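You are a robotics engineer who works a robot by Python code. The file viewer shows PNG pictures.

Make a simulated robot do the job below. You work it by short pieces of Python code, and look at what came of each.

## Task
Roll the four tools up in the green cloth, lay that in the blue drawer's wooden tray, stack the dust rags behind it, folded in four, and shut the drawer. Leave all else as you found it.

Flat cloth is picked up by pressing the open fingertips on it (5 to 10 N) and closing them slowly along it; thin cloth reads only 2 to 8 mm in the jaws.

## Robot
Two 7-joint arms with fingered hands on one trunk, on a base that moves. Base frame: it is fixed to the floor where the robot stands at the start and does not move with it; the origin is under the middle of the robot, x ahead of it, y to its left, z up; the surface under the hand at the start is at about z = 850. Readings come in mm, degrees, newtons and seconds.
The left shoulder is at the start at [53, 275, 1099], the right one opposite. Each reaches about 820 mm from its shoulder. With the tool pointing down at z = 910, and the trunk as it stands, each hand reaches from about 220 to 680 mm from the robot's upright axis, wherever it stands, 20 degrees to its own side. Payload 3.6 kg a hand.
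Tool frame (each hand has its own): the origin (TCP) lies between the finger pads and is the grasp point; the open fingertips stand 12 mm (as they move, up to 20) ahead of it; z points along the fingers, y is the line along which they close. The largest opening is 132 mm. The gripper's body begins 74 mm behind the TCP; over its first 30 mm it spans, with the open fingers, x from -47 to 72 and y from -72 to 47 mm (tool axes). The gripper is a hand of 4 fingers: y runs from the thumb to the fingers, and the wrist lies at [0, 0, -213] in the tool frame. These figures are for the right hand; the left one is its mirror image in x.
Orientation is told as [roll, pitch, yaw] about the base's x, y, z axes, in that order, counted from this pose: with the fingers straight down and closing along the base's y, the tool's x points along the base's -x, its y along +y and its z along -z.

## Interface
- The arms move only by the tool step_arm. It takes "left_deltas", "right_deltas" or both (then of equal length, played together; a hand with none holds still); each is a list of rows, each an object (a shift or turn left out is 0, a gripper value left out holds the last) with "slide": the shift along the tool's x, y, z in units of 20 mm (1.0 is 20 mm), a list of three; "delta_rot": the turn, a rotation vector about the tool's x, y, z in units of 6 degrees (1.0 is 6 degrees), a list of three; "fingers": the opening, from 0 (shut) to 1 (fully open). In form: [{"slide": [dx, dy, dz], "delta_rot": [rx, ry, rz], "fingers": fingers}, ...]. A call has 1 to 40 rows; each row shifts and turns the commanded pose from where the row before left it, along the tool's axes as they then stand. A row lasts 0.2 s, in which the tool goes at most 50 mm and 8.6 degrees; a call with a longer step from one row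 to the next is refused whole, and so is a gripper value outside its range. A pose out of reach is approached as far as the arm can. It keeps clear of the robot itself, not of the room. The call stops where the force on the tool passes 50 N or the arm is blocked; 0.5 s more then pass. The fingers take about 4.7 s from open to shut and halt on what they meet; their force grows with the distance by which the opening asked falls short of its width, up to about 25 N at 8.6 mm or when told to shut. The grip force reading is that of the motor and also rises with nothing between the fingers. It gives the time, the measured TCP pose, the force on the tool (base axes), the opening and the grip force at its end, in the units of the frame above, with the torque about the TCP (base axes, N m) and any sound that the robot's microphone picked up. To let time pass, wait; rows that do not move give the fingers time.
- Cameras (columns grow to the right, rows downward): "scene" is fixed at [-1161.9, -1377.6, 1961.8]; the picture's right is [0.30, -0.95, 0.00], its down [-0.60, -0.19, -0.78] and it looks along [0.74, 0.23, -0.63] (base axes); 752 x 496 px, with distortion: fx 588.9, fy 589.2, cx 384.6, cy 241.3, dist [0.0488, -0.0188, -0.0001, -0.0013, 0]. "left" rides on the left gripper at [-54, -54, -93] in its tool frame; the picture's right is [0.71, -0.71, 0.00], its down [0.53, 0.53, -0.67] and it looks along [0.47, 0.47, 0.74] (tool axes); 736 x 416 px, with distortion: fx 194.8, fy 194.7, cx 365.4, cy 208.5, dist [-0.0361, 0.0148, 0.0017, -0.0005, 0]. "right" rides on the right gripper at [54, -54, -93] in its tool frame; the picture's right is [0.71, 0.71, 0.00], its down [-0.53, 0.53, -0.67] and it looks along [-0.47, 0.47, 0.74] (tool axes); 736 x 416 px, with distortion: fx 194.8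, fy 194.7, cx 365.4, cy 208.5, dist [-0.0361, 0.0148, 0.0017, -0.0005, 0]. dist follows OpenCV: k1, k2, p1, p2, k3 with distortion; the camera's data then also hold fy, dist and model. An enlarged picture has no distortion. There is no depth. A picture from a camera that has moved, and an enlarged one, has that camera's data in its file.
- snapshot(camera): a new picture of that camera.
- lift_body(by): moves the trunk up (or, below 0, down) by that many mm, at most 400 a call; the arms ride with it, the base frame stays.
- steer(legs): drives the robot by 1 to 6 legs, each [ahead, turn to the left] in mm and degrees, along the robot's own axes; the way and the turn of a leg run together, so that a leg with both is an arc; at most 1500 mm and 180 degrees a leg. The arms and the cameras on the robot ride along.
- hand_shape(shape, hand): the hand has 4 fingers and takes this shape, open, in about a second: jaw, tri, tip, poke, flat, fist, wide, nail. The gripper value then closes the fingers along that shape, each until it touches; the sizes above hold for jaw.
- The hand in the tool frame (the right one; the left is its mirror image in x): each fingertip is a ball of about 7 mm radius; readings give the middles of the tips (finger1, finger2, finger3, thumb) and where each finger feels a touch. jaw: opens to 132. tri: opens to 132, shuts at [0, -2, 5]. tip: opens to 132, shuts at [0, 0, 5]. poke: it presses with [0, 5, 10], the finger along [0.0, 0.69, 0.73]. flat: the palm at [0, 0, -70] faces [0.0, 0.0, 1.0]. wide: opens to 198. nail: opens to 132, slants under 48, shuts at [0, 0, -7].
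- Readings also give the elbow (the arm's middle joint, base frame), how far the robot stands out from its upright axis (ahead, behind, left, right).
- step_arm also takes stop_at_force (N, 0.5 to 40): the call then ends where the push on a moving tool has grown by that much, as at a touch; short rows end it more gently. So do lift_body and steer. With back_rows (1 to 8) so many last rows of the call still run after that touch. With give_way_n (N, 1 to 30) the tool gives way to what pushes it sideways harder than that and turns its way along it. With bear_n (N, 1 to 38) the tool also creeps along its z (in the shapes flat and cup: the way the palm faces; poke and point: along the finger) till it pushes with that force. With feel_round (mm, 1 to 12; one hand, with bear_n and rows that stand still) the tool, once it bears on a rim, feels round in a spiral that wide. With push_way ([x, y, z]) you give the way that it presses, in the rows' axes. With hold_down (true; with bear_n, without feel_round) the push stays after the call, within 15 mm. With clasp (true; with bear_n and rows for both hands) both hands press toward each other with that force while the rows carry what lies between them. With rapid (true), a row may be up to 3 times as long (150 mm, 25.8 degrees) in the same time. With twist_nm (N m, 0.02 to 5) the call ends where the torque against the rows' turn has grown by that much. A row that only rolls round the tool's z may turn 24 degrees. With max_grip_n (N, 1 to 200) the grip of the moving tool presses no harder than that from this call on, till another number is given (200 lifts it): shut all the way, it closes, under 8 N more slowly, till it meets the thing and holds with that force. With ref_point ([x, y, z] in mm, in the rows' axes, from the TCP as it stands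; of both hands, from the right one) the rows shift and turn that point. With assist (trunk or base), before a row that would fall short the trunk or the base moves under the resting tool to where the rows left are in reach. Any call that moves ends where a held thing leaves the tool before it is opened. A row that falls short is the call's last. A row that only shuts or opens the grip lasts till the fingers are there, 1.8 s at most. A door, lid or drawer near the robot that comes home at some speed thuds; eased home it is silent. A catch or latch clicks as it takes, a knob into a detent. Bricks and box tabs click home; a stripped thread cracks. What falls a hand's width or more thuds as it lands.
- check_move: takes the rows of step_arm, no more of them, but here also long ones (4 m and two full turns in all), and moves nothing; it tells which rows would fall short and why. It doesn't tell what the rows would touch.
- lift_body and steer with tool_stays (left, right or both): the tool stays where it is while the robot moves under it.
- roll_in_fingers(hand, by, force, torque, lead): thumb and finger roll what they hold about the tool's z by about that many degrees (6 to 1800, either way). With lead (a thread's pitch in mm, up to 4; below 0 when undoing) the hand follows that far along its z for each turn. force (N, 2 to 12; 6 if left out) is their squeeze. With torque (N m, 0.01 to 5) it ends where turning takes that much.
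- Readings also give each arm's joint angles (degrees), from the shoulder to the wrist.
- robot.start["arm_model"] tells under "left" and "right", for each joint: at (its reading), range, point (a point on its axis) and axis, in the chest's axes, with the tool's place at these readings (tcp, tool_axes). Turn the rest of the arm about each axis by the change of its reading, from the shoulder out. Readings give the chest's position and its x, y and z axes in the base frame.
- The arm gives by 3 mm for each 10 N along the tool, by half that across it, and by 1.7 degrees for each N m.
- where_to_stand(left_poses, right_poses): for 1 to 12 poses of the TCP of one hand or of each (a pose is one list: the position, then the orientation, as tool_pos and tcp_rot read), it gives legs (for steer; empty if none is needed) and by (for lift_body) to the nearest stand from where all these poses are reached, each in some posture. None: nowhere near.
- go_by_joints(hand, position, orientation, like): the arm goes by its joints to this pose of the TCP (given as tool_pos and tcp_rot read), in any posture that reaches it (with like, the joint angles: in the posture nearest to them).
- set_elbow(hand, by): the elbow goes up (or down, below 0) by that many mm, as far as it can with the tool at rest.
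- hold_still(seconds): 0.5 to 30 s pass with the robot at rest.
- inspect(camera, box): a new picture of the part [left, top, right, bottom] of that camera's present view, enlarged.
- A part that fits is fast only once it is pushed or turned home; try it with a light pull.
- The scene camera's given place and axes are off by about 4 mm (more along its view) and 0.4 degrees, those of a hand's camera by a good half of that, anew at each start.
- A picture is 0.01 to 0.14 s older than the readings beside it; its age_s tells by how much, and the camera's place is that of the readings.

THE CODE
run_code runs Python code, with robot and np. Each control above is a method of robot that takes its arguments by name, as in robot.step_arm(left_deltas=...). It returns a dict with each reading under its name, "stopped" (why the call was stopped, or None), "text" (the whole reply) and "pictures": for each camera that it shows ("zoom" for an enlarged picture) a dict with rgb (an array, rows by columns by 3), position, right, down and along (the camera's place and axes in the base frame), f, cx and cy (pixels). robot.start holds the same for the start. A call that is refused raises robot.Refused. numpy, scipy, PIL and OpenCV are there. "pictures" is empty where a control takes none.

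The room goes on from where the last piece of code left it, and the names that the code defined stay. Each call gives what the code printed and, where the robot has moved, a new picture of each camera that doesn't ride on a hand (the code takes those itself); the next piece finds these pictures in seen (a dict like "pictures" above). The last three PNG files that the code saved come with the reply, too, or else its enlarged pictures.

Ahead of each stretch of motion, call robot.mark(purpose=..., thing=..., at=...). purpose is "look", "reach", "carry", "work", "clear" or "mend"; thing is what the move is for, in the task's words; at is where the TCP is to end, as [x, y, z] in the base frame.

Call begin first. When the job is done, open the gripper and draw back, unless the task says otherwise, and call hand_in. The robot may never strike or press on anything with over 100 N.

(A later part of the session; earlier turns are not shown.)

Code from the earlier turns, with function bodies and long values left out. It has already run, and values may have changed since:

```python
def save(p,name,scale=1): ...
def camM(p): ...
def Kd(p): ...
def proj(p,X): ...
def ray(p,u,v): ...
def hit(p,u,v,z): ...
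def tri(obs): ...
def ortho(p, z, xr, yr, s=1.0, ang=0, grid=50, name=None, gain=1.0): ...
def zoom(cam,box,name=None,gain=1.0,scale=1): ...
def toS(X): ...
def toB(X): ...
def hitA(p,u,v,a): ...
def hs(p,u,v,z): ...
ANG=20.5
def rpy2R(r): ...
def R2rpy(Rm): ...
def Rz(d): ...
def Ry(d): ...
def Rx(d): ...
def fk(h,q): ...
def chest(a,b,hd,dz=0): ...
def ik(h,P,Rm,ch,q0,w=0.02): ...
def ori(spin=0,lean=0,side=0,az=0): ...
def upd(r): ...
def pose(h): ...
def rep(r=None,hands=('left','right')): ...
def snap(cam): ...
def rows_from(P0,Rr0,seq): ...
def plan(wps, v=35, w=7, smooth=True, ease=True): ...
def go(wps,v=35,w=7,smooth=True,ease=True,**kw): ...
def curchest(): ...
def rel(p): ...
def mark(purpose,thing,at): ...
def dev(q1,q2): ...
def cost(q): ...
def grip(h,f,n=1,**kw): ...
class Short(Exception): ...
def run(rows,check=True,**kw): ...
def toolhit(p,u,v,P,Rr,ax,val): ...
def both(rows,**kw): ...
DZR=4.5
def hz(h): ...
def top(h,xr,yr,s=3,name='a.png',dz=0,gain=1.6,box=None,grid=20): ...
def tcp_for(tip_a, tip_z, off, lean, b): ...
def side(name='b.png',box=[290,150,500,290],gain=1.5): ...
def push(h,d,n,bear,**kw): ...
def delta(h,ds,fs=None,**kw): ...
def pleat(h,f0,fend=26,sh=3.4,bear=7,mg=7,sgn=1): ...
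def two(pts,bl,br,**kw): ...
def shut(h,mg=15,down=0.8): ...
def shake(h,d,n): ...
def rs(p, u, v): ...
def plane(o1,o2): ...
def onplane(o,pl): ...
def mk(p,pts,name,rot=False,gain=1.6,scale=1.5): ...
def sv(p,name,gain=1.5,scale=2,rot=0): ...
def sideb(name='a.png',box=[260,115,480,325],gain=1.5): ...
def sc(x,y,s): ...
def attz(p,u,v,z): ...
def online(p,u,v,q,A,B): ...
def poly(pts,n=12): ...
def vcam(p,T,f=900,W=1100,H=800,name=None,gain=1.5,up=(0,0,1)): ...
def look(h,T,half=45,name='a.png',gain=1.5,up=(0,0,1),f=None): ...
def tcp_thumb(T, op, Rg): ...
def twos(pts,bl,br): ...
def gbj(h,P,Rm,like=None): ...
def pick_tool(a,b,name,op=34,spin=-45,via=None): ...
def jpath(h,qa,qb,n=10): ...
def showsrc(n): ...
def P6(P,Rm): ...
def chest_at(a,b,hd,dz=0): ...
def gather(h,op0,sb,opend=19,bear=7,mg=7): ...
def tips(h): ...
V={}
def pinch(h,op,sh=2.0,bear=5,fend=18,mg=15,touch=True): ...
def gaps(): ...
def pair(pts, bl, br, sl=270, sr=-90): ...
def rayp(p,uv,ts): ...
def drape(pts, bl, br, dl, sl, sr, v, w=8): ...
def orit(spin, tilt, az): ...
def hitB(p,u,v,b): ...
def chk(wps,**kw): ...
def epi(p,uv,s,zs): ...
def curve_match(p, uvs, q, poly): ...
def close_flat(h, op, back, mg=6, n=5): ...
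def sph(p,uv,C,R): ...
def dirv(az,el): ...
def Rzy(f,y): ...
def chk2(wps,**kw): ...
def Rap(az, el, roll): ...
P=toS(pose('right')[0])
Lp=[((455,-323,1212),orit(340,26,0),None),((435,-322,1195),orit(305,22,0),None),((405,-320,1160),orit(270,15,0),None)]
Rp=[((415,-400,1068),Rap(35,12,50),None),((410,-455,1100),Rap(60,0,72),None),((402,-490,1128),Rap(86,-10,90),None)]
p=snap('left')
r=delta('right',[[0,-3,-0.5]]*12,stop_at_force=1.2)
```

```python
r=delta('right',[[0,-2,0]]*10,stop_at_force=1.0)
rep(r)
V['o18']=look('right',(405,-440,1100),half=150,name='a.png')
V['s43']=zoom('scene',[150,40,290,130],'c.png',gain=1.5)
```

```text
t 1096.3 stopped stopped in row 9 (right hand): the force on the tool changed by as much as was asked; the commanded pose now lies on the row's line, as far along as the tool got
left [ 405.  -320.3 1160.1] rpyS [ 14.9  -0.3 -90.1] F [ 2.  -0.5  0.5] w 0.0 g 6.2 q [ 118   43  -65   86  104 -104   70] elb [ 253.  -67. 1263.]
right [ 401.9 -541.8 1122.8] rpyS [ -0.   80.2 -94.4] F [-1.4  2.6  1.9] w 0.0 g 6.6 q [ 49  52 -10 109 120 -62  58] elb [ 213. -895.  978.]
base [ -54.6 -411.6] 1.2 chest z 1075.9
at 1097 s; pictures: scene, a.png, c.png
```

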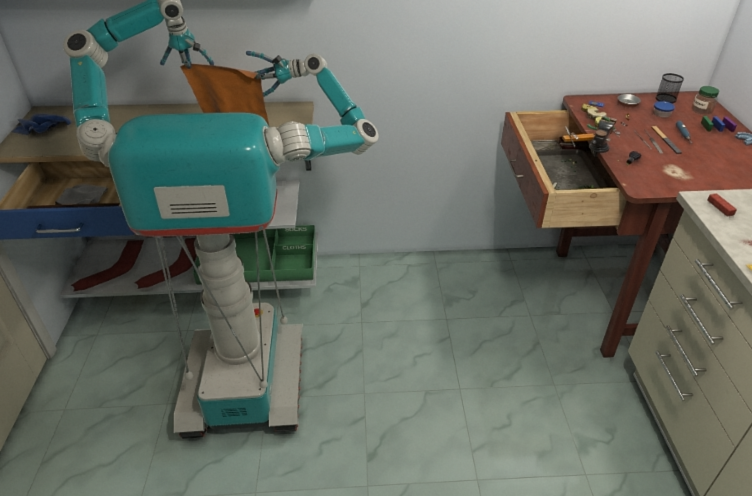

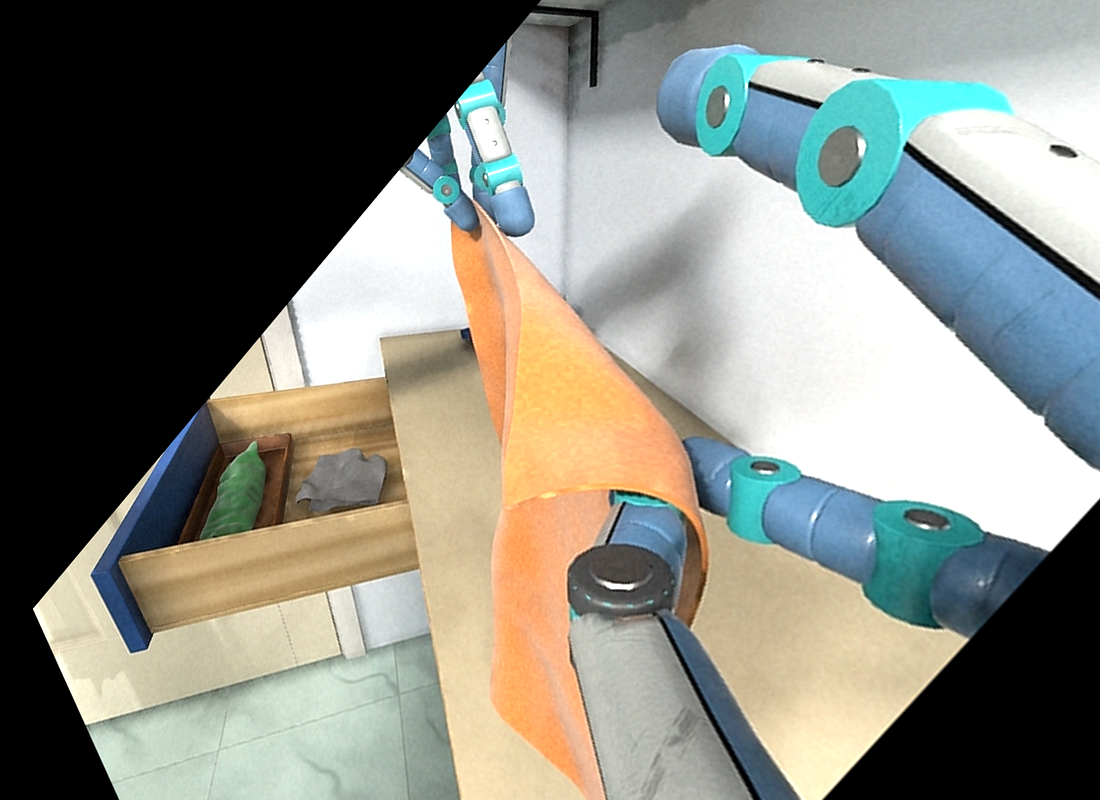

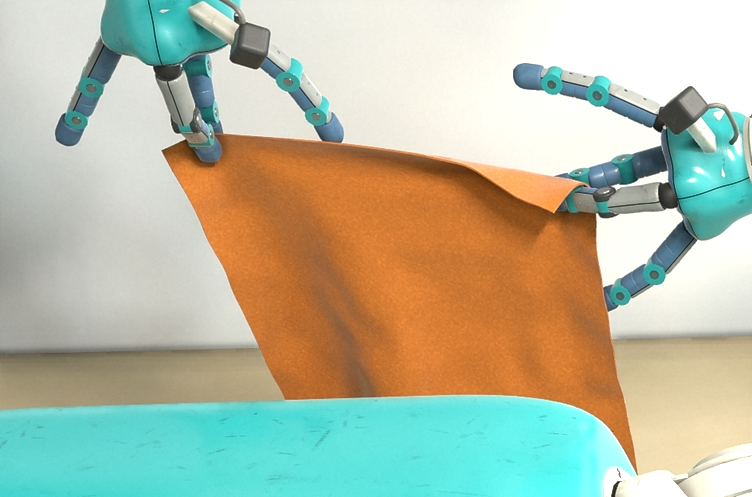

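```python
def dr(pts,bl,db,dl):
    # pts: (a,z,theta,leanL,azR,elR,rollR): left pinch point; right pinch lies dl further down the cloth
    L=[];R_=[]
    for a,z,th,ll,az,el,ro in pts:
        t=np.radians(th);RL_=orit(270,ll,0);RR_=Rap(az,el,ro)
        pl=np.array([a,bl,z]);pr=np.array([a-dl*np.sin(t),bl-db,z-dl*np.cos(t)+DZR])
        L.append((pl-8*toS(RL_[:,2]),RL_,None));R_.append((pr-8*toS(RR_[:,2]),RR_,None))
    return {'left':L,'right':R_}
ph1=[(330,1148,0,10,88,-8,90),(325,1075,0,10,88,-8,90),(420,1056,20,18,82,-8,95),(500,1016,33,25,76,-8,98),(578,956,35,30,72,-12,95)]
ph2=[(560,960,20,30,72,-12,85),(520,946,-10,35,74,-18,62),(478,914,-45,42,76,-28,32)]
ph3=[(430,884,-72,48,78,-36,8),(394,866,-88,50,78,-38,0)]
print(chk2(dr(ph1+ph2+ph3,-320,209,30),v=25,w=7))
mark('work','orange dust rag',(578,-320,960))
r=go(dr(ph1,-320,209,30),v=22,w=7)
rep(r)
V['o19']=look('right',(450,-420,870),half=170,name='a.png',up=(1,0,0))
p=snap('left');sv(p,'b.png');V['o19l']=p
V['s44']=zoom('scene',[150,60,290,150],'c.png',gain=1.5)
```

```text
(34, 'every row is in reach')
t 1101.6 stopped None
left [ 574.  -319.9  962.5] rpyS [ 30.    0.  -89.9] F [ 2.2 -0.1  0.7] w 0.0 g 5.9 q [100  34 -80  76  75 -74  65] elb [ 298.  -85. 1154.]
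right [ 557.7 -535.3  937. ] rpyS [ -22.2   76.7 -130.6] F [-1.7  1.7  2.5] w 0.0 g 6.2 q [ 46  35 -19  78 107 -57  36] elb [ 227. -826.  915.]
base [ -54.6 -411.6] 1.2 chest z 1076.0
at 1102 s; pictures: scene, a.png, b.png, c.png
```

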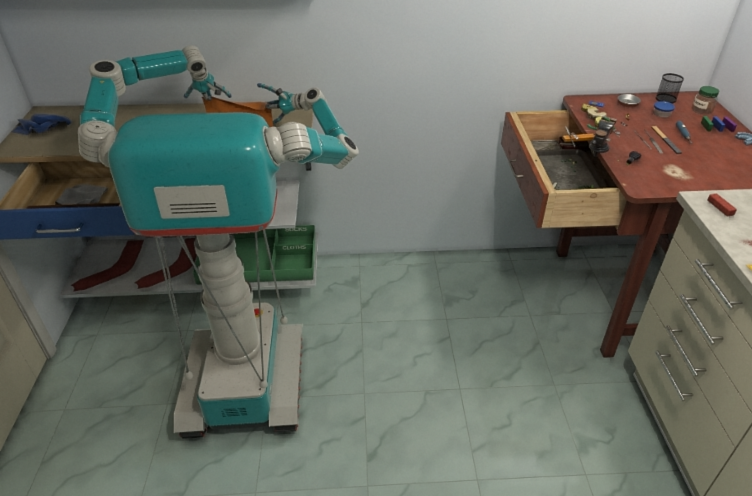

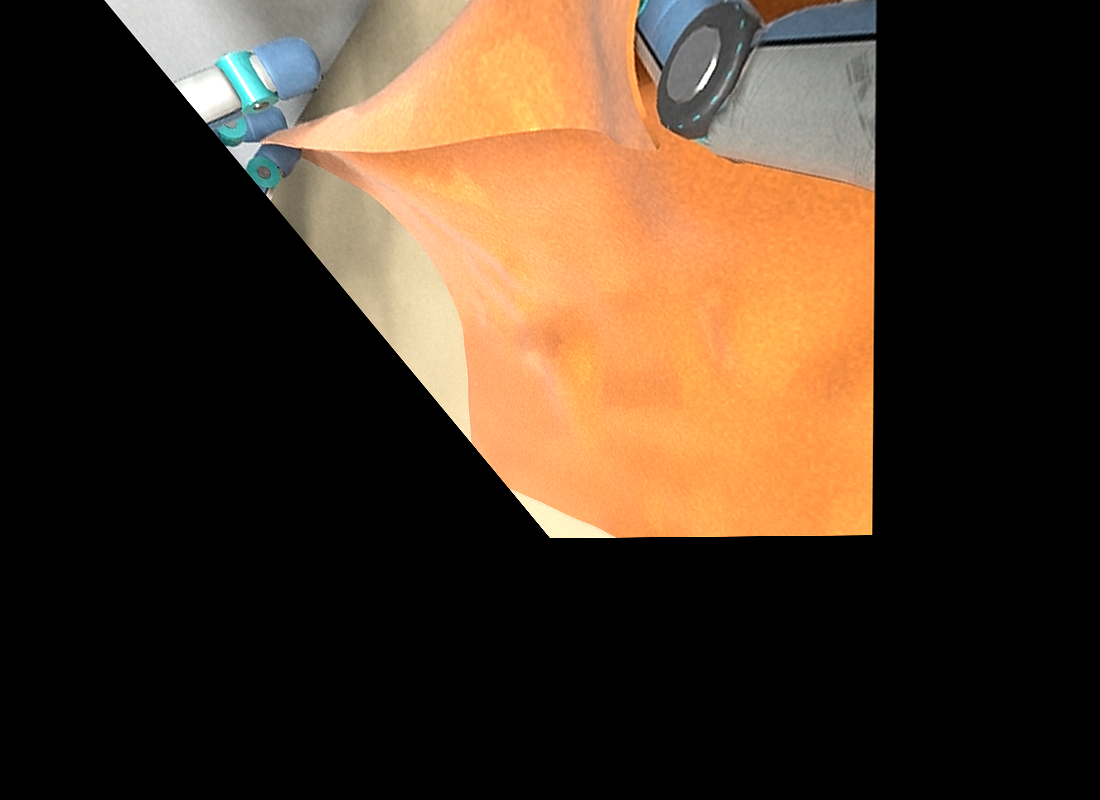

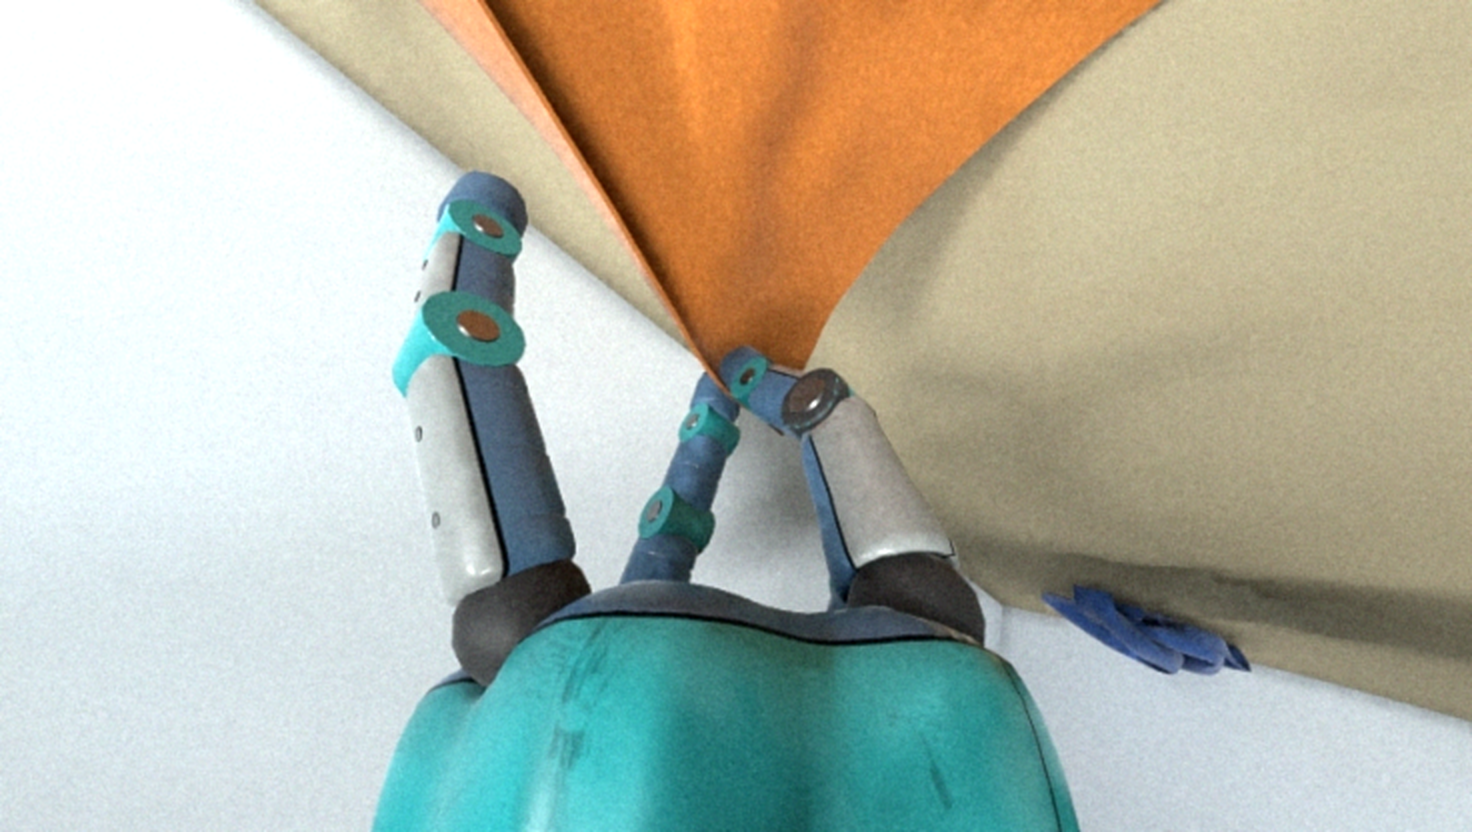

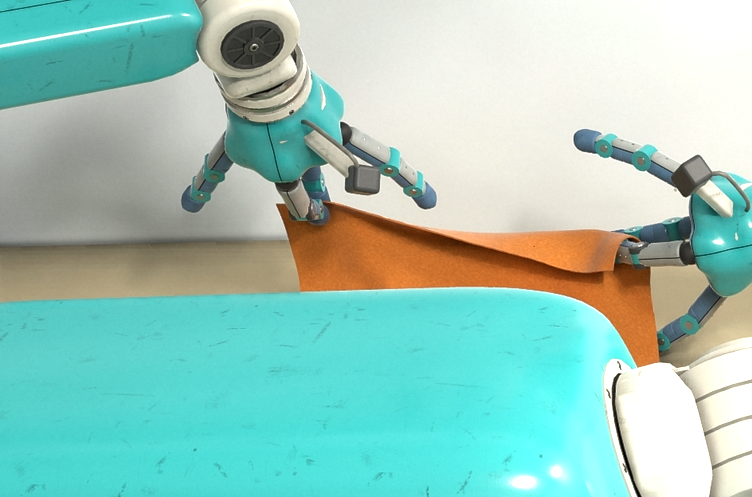

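```python
p=V['o19']
for uv in [(515,490),(570,515),(615,536),(471,438),(463,330)]: print(uv,hs(p,*uv,854).round())
pr=snap('right');ortho(pr,854,(340,620),(-600,-240),2.5,ang=ANG,name='a.png',gain=1.4,grid=20)
ortho(V['o19l'],850,(340,620),(-600,-240),2.5,ang=ANG,name='b.png',gain=1.4,grid=20)
```

```text
(515, 490) [ 383. -365.  854.]
(570, 515) [ 384. -418.  854.]
(615, 536) [ 384. -451.  854.]
(471, 438) [ 406. -311.  854.]
(463, 330) [ 483. -304.  854.]
at 1102 s; pictures: a.png, b.png
```

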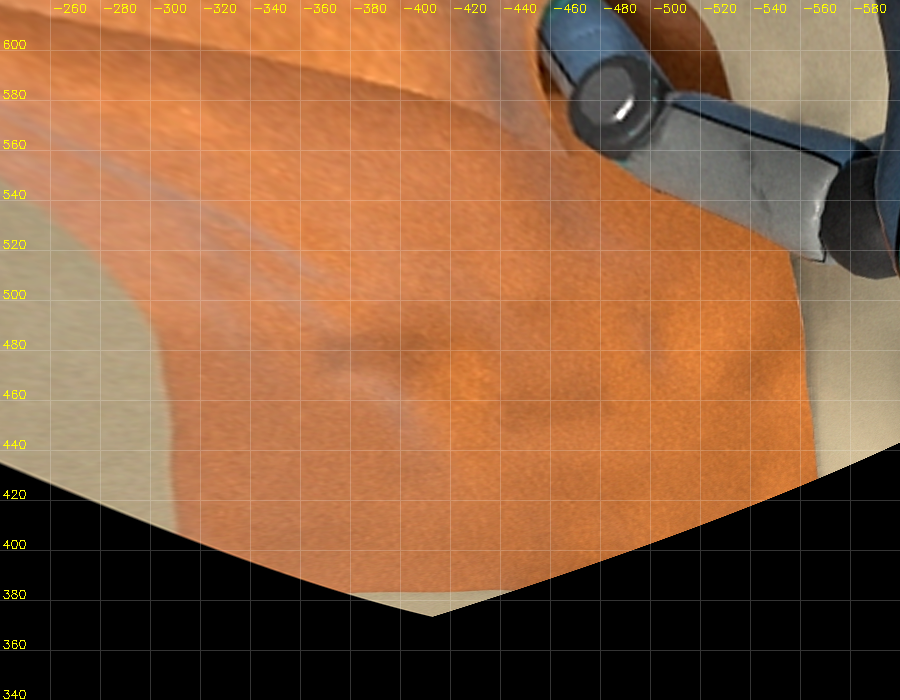

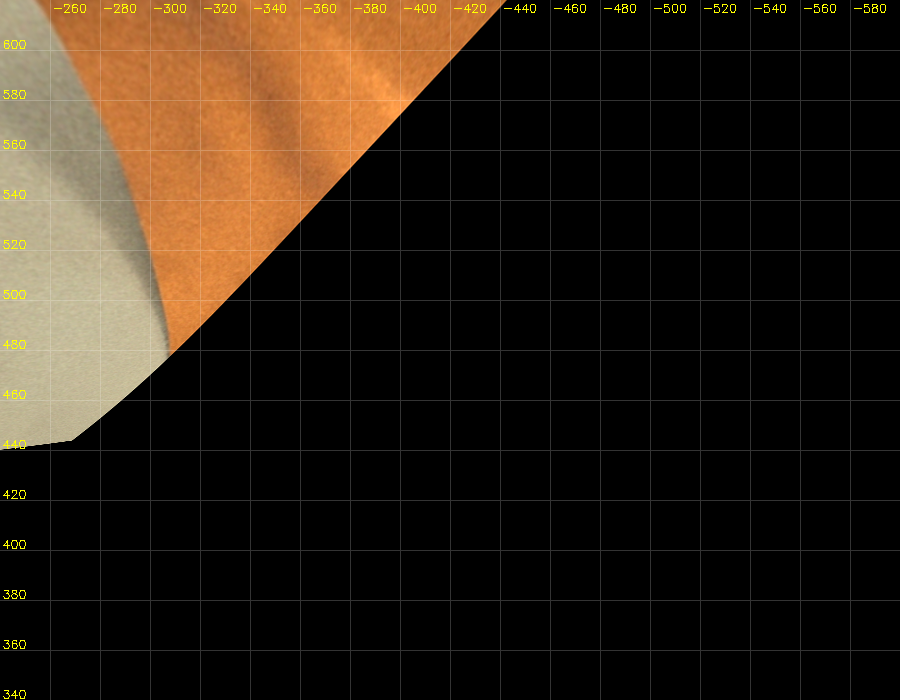

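```python
def dr2(pts,dl):
    L=[];R_=[]
    for (a,z,th,ll,az,el,ro),bl,db in pts:
        w=dr([(a,z,th,ll,az,el,ro)],bl,db,dl);L+=w['left'];R_+=w['right']
    return {'left':L,'right':R_}
mark('work','orange dust rag',(394,-337,872))
w=dr2([(ph2[0],-324,212),(ph2[1],-330,213.5),(ph2[2],-335,213.5),((440,892,-65,46,78,-34,14),-337,213.5)],30)
r=go(w,v=17,w=6)
rep(r)
V['o20']=look('right',(420,-470,870),half=130,name='a.png')
V['o20l']=look('left',(420,-330,865),half=130,name='b.png')
V['s45']=zoom('scene',[150,60,290,150],'c.png',gain=1.5)
```

```text
t 1105.4 stopped None
left [ 434.3 -336.7  898.3] rpyS [ 45.8   0.1 -90.1] F [ 2.1 -1.   0.6] w 0.0 g 5.9 q [ 96  38 -90 119  45 -85 108] elb [ 296.  -61. 1133.]
right [ 465.8 -557.2  887.6] rpyS [ 55.2  11.4 -19.9] F [-1.2  2.4  2. ] w 0.0 g 3.0 q [ 40  45 -23  98  94 -67 -28] elb [ 194. -877.  920.]
base [ -54.6 -411.6] 1.2 chest z 1075.3
at 1106 s; pictures: scene, a.png, b.png, c.png
```

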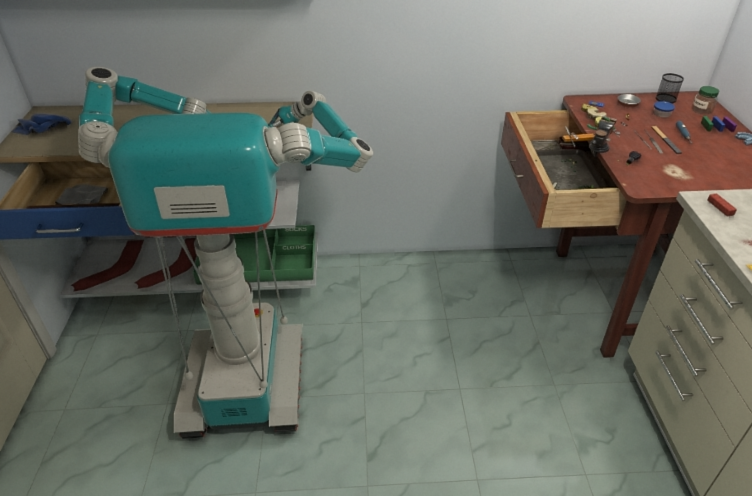

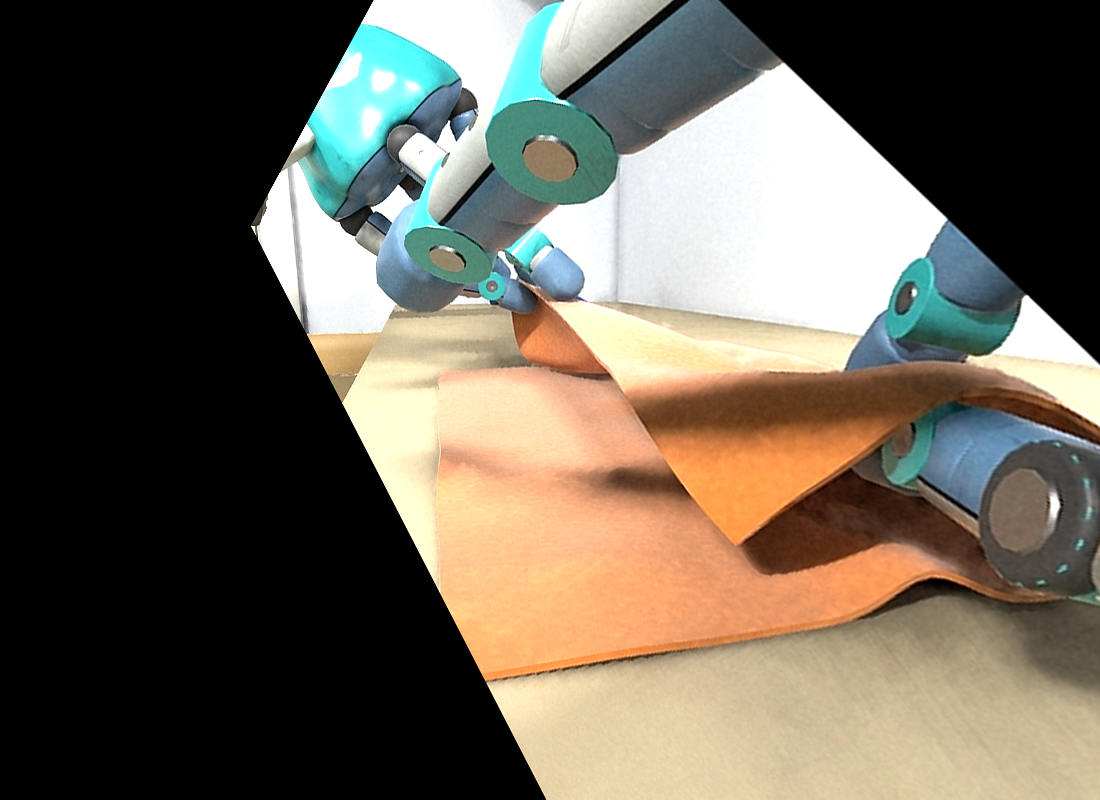

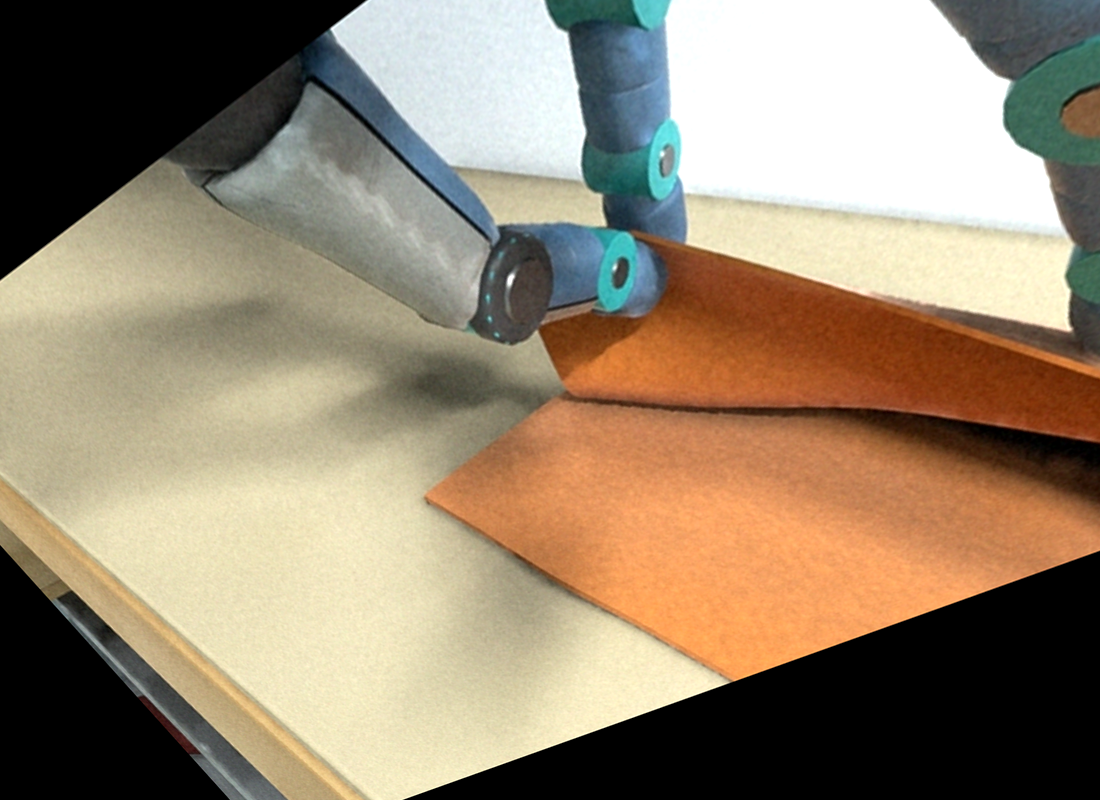

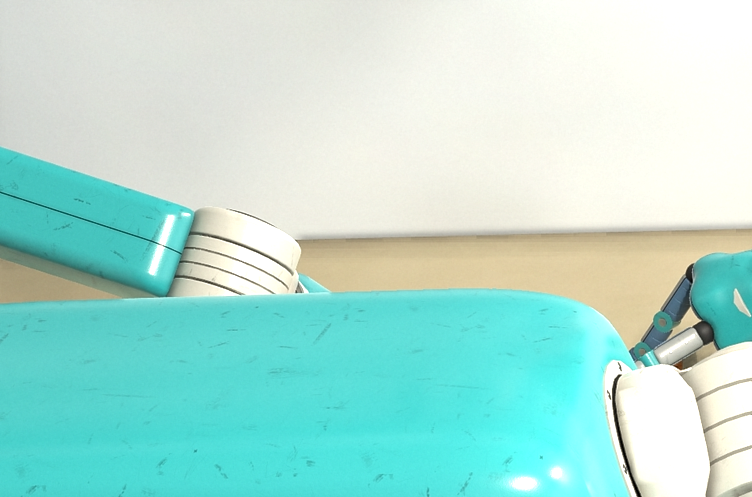

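```python
print('D',hs(V['o20l'],428,498,850).round(),hs(V['o20l'],730,680,850).round(),'right edge',hs(V['o20'],490,678,854).round(),hs(V['o20'],860,615,854).round())
RLf=orit(270,50,0);RRf=Rap(80,-36,-4)
def pp(p,R_): return np.array(p,float)-8*toS(R_[:,2])
w={'left':[(pp((410,-337,884),RLf),RLf,None),(pp((393,-337,876),RLf),RLf,None)],'right':[(pp((440,-550,886),RRf),RRf,None),(pp((422,-550.5,882),RRf),RRf,None)]}
r=go(w,v=12,w=6)
rep(r)
V['o21']=look('right',(400,-530,865),half=110,name='a.png')
V['o21l']=look('left',(395,-330,860),half=120,name='b.png')
```

```text
D [ 395. -317.  850.] [ 389. -382.  850.] right edge [ 390. -570.  854.] [ 449. -567.  854.]
t 1107.3 stopped None
left [ 386.4 -337.5  880.7] rpyS [ 50.   -0.3 -90.2] F [ 1.9 -0.9  0.7] w 0.0 g 6.0 q [ 94  34 -94 128  36 -94 119] elb [ 301.  -75. 1116.]
right [ 421.1 -556.4  887.2] rpyS [54.2 -3.2 -7.6] F [-1.3  2.6  1.9] w 0.0 g 2.6 q [ 36  48 -22 108  93 -68 -42] elb [ 173. -892.  918.]
base [ -54.6 -411.6] 1.2 chest z 1079.3
at 1108 s; pictures: scene, a.png, b.png
```

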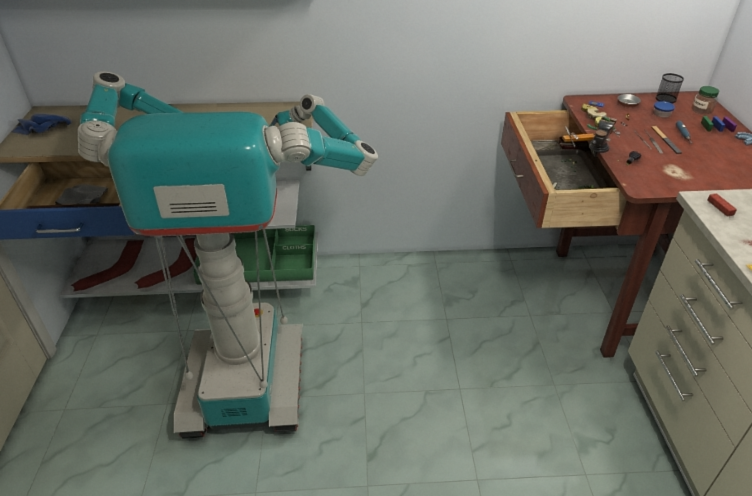

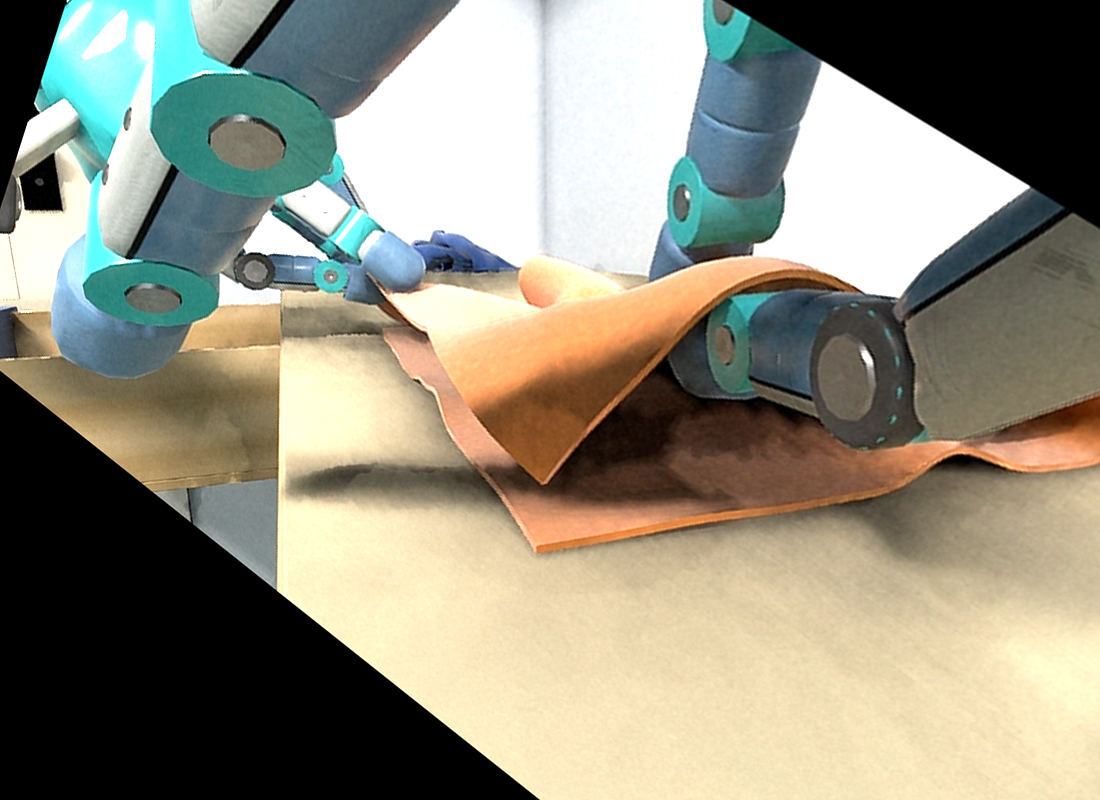

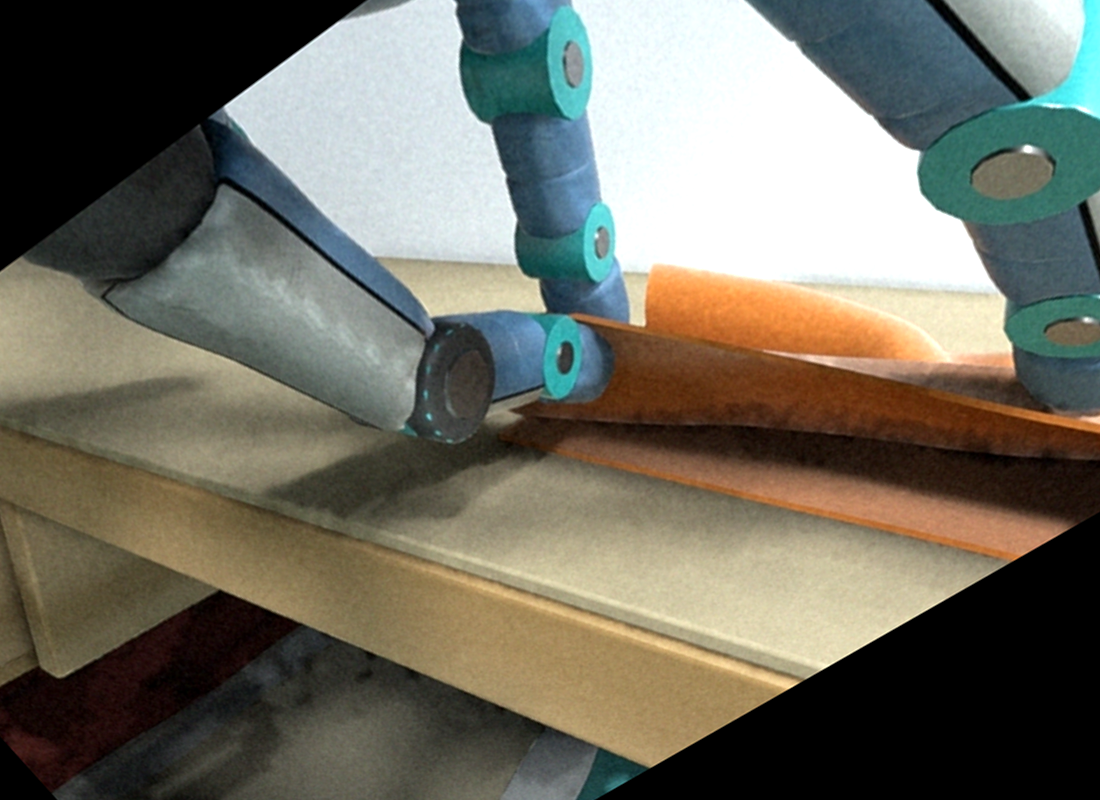

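```python
w={'left':[(pp((398,-338,869),RLf),RLf,None)],'right':[(pp((425,-550,875),RRf),RRf,None)]}
r=go(w,v=8,stop_at_force=4)
mark('clear','orange dust rag',(420,-380,930))
r=upd(robot.step_arm(left_deltas=[{'fingers':8/132}]*2,right_deltas=[{'fingers':8/132}]*2))
PL=toS(pose('left')[0]);PR=toS(pose('right')[0]);print(PL,PR)
w={'left':[(PL+np.array([-18,0,1]),None,None),(PL+np.array([-28,0,10]),None,None),((385,-355,935),orit(245,28,0),None)],
   'right':[(PR+np.array([-16,-20,0]),None,None),(PR+np.array([-24,-42,6]),None,None),((420,-625,935),orit(-5,35,85),None)]}
r=go(w,v=[8,12,22],w=6)
rep(r)
V['o22']=look('right',(450,-450,860),half=90,name='a.png')
V['o22l']=top('left',(360,560),(-600,-280),s=3,name='b.png',dz=4)
```

```text
[ 392.2 -337.4  874.1] [ 424.5 -557.   879.8]
t 1113.0 stopped None
left [ 384.3 -356.1  935.8] rpyS [  26.    11.4 -112.8] F [2.3 0.1 0.3] w 7.6 g 0.0 q [104  38 -82 117  73 -83  77] elb [ 291.  -70. 1177.]
right [ 419.5 -625.1  935.3] rpyS [35.1  0.  -5.1] F [-0.9  1.1  1.4] w 7.9 g 0.1 q [ 49  58 -24 105  98 -87 -35] elb [ 202. -915.  996.]
base [ -54.7 -411.7] 1.2 chest z 1076.0
at 1113 s; pictures: scene, a.png, b.png
```

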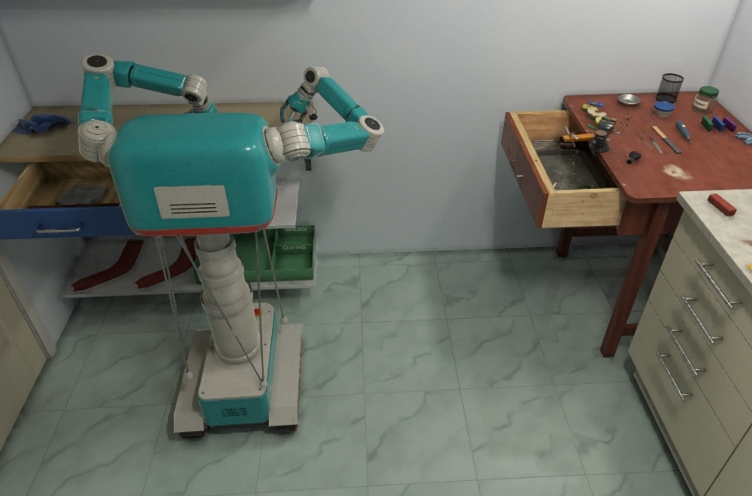

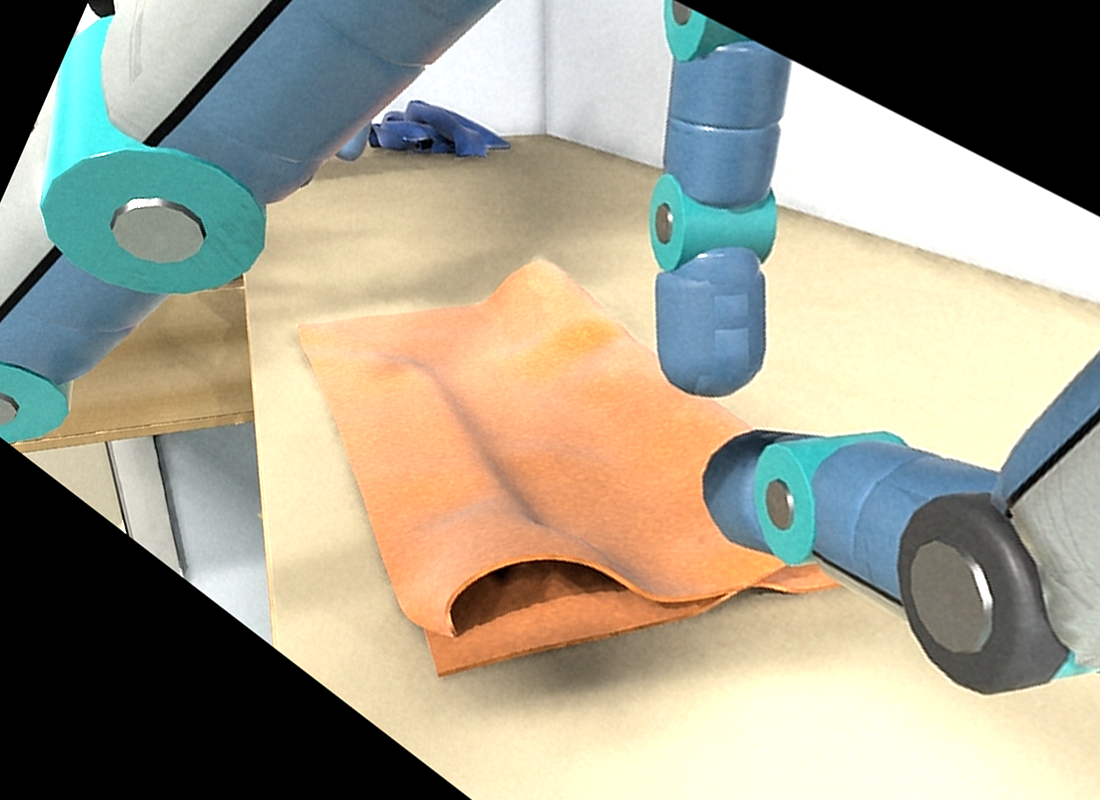

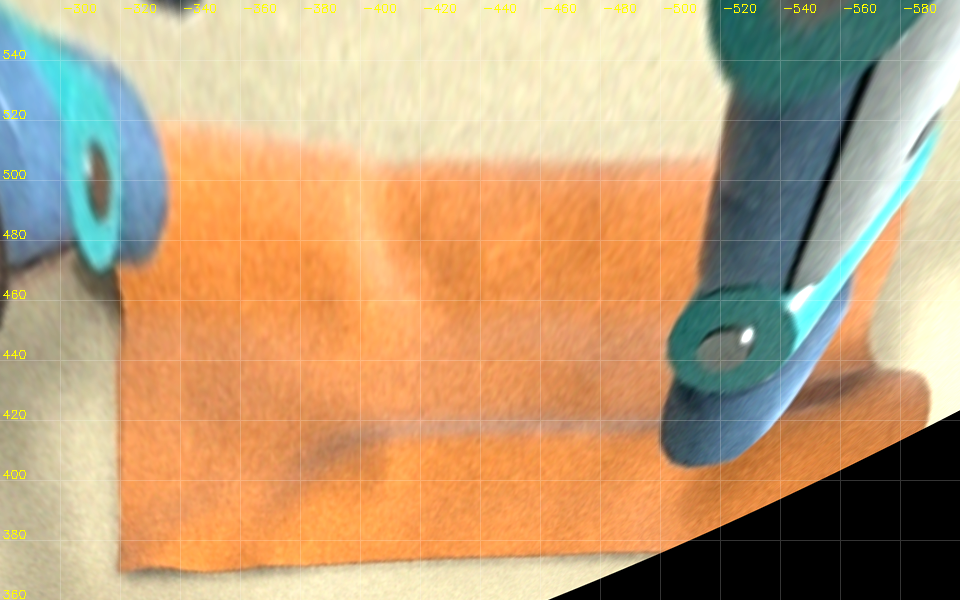

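```python
mark('reach','orange dust rag',(445,-439,863))
Rl=ori(181)
Lp=[((425,-410,925),orit(200,10,0),68),((445,-439,888),Rl,68)]
print(chk2({'left':Lp+[((445,-465,860),Rl,68),((445,-440,990),Rl,68)]},v=16,w=6))
r=go({'left':Lp},v=14,w=6)
rep(r,hands=('left',));tips('left')
V['o23']=look('right',(445,-440,862),half=80,name='a.png')
V['o23l']=top('left',(360,560),(-600,-280),s=3,name='b.png',dz=4)
```

```text
(24, 'every row is in reach')
t 1116.1 stopped None
left [ 445.4 -437.8  887.4] rpyS [   0.1    0.  -178.7] F [1.9 0.  0.6] w 67.0 g 0.0 q [100  15 -79  63  97 -86 -22] elb [ 303. -186. 1118.]
base [ -54.6 -411.6] 1.2 chest z 1074.4
left tips [[-95.5, -0.4, -10.2], [-0.1, 40.5, 4.9], [95.4, 0.5, -9.5], [-0.3, -40.0, 5.7]] w 67.0 g 0.0 None
at 1116 s; pictures: scene, a.png, b.png
```

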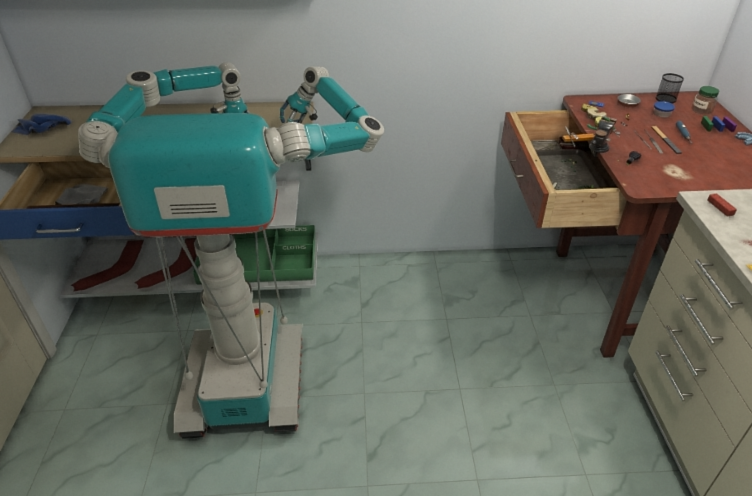

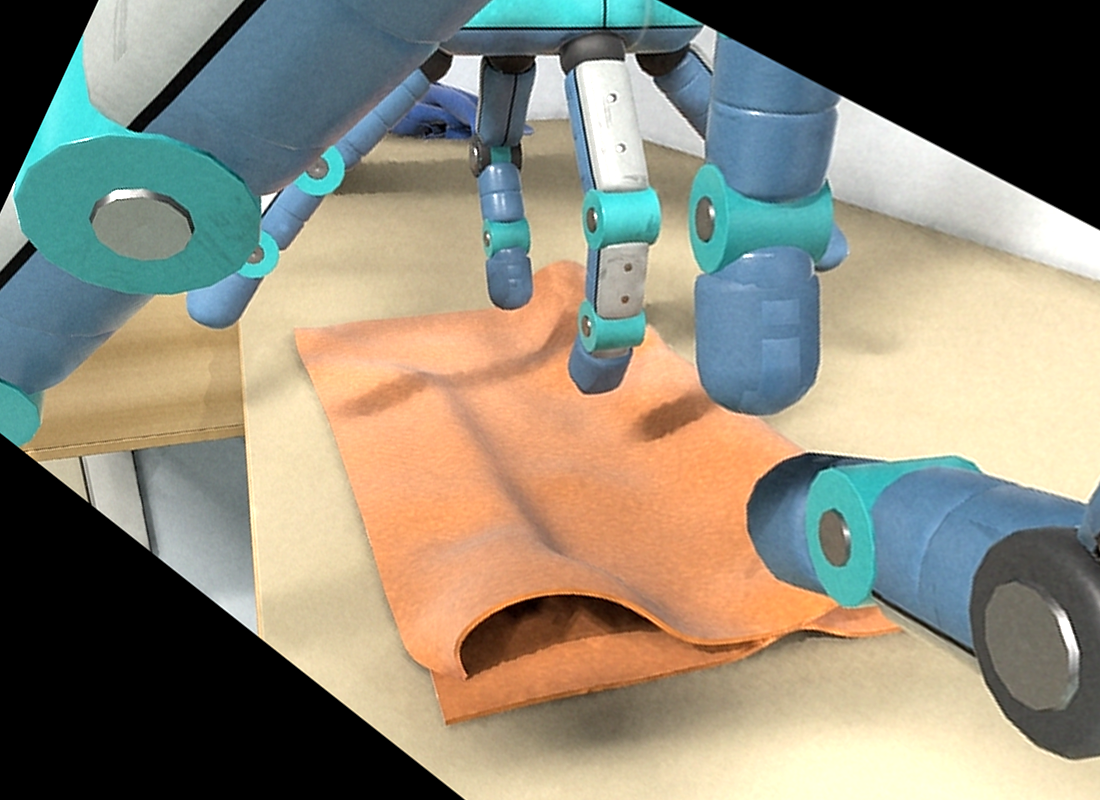

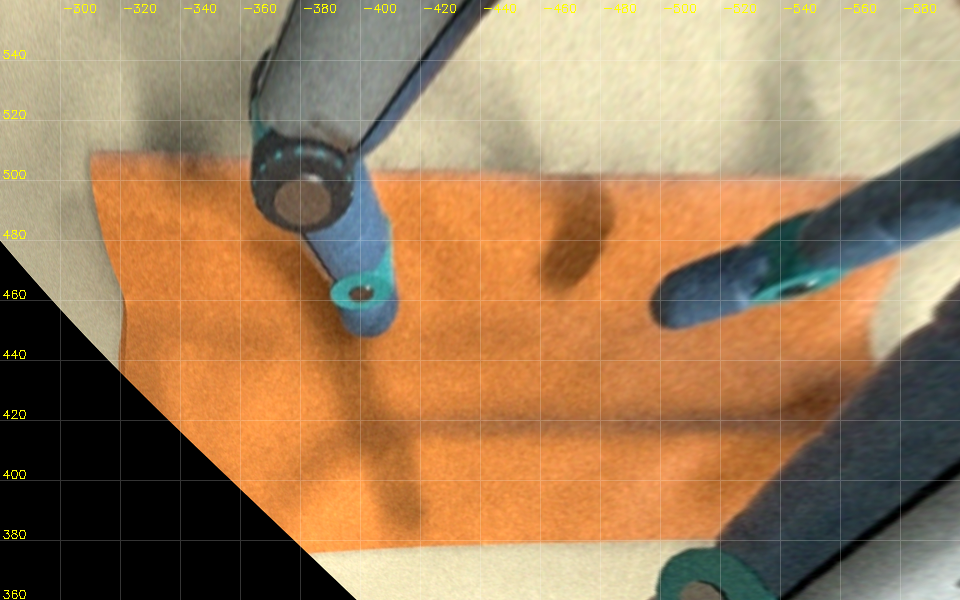

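```python
r=go({'left':[((443,-442,869),None,None)]},v=12)
r=pinch('left',68,sh=2,bear=5,mg=12)
mark('work','orange dust rag',(443,-445,990))
r=go({'left':[((443,-463,880),None,None),((443,-452,945),None,None)]},v=[10,18])
rep(r,hands=('left',));tips('left')
V['o24']=look('right',(443,-455,905),half=85,name='a.png')
V['o24l']=look('left',(443,-455,905),half=110,name='b.png')
```

```text
touch z 861.9 None
pleat [ 444.8 -465.   858.7] [1.4 2.5 4.6] None
left shut gap 13.1 w 14.0 g 11.9 None
[ 444.6 -465.5  858.5] [1.6 2.2 4.9] None
t 1124.9 stopped None
left [ 442.5 -452.2  942.8] rpyS [   0.     0.  -178.5] F [1.7 0.1 0.1] w 13.7 g 12.2 q [104  13 -76  59  99 -92 -23] elb [ 296. -201. 1145.]
base [ -54.6 -411.6] 1.2 chest z 1076.2
left tips [[-76.7, -0.2, 3.8], [-0.2, 5.5, 1.3], [75.2, -0.1, 3.9], [-0.1, -7.6, 1.6]] w 13.7 g 12.2 None
at 1125 s; pictures: scene, a.png, b.png
```

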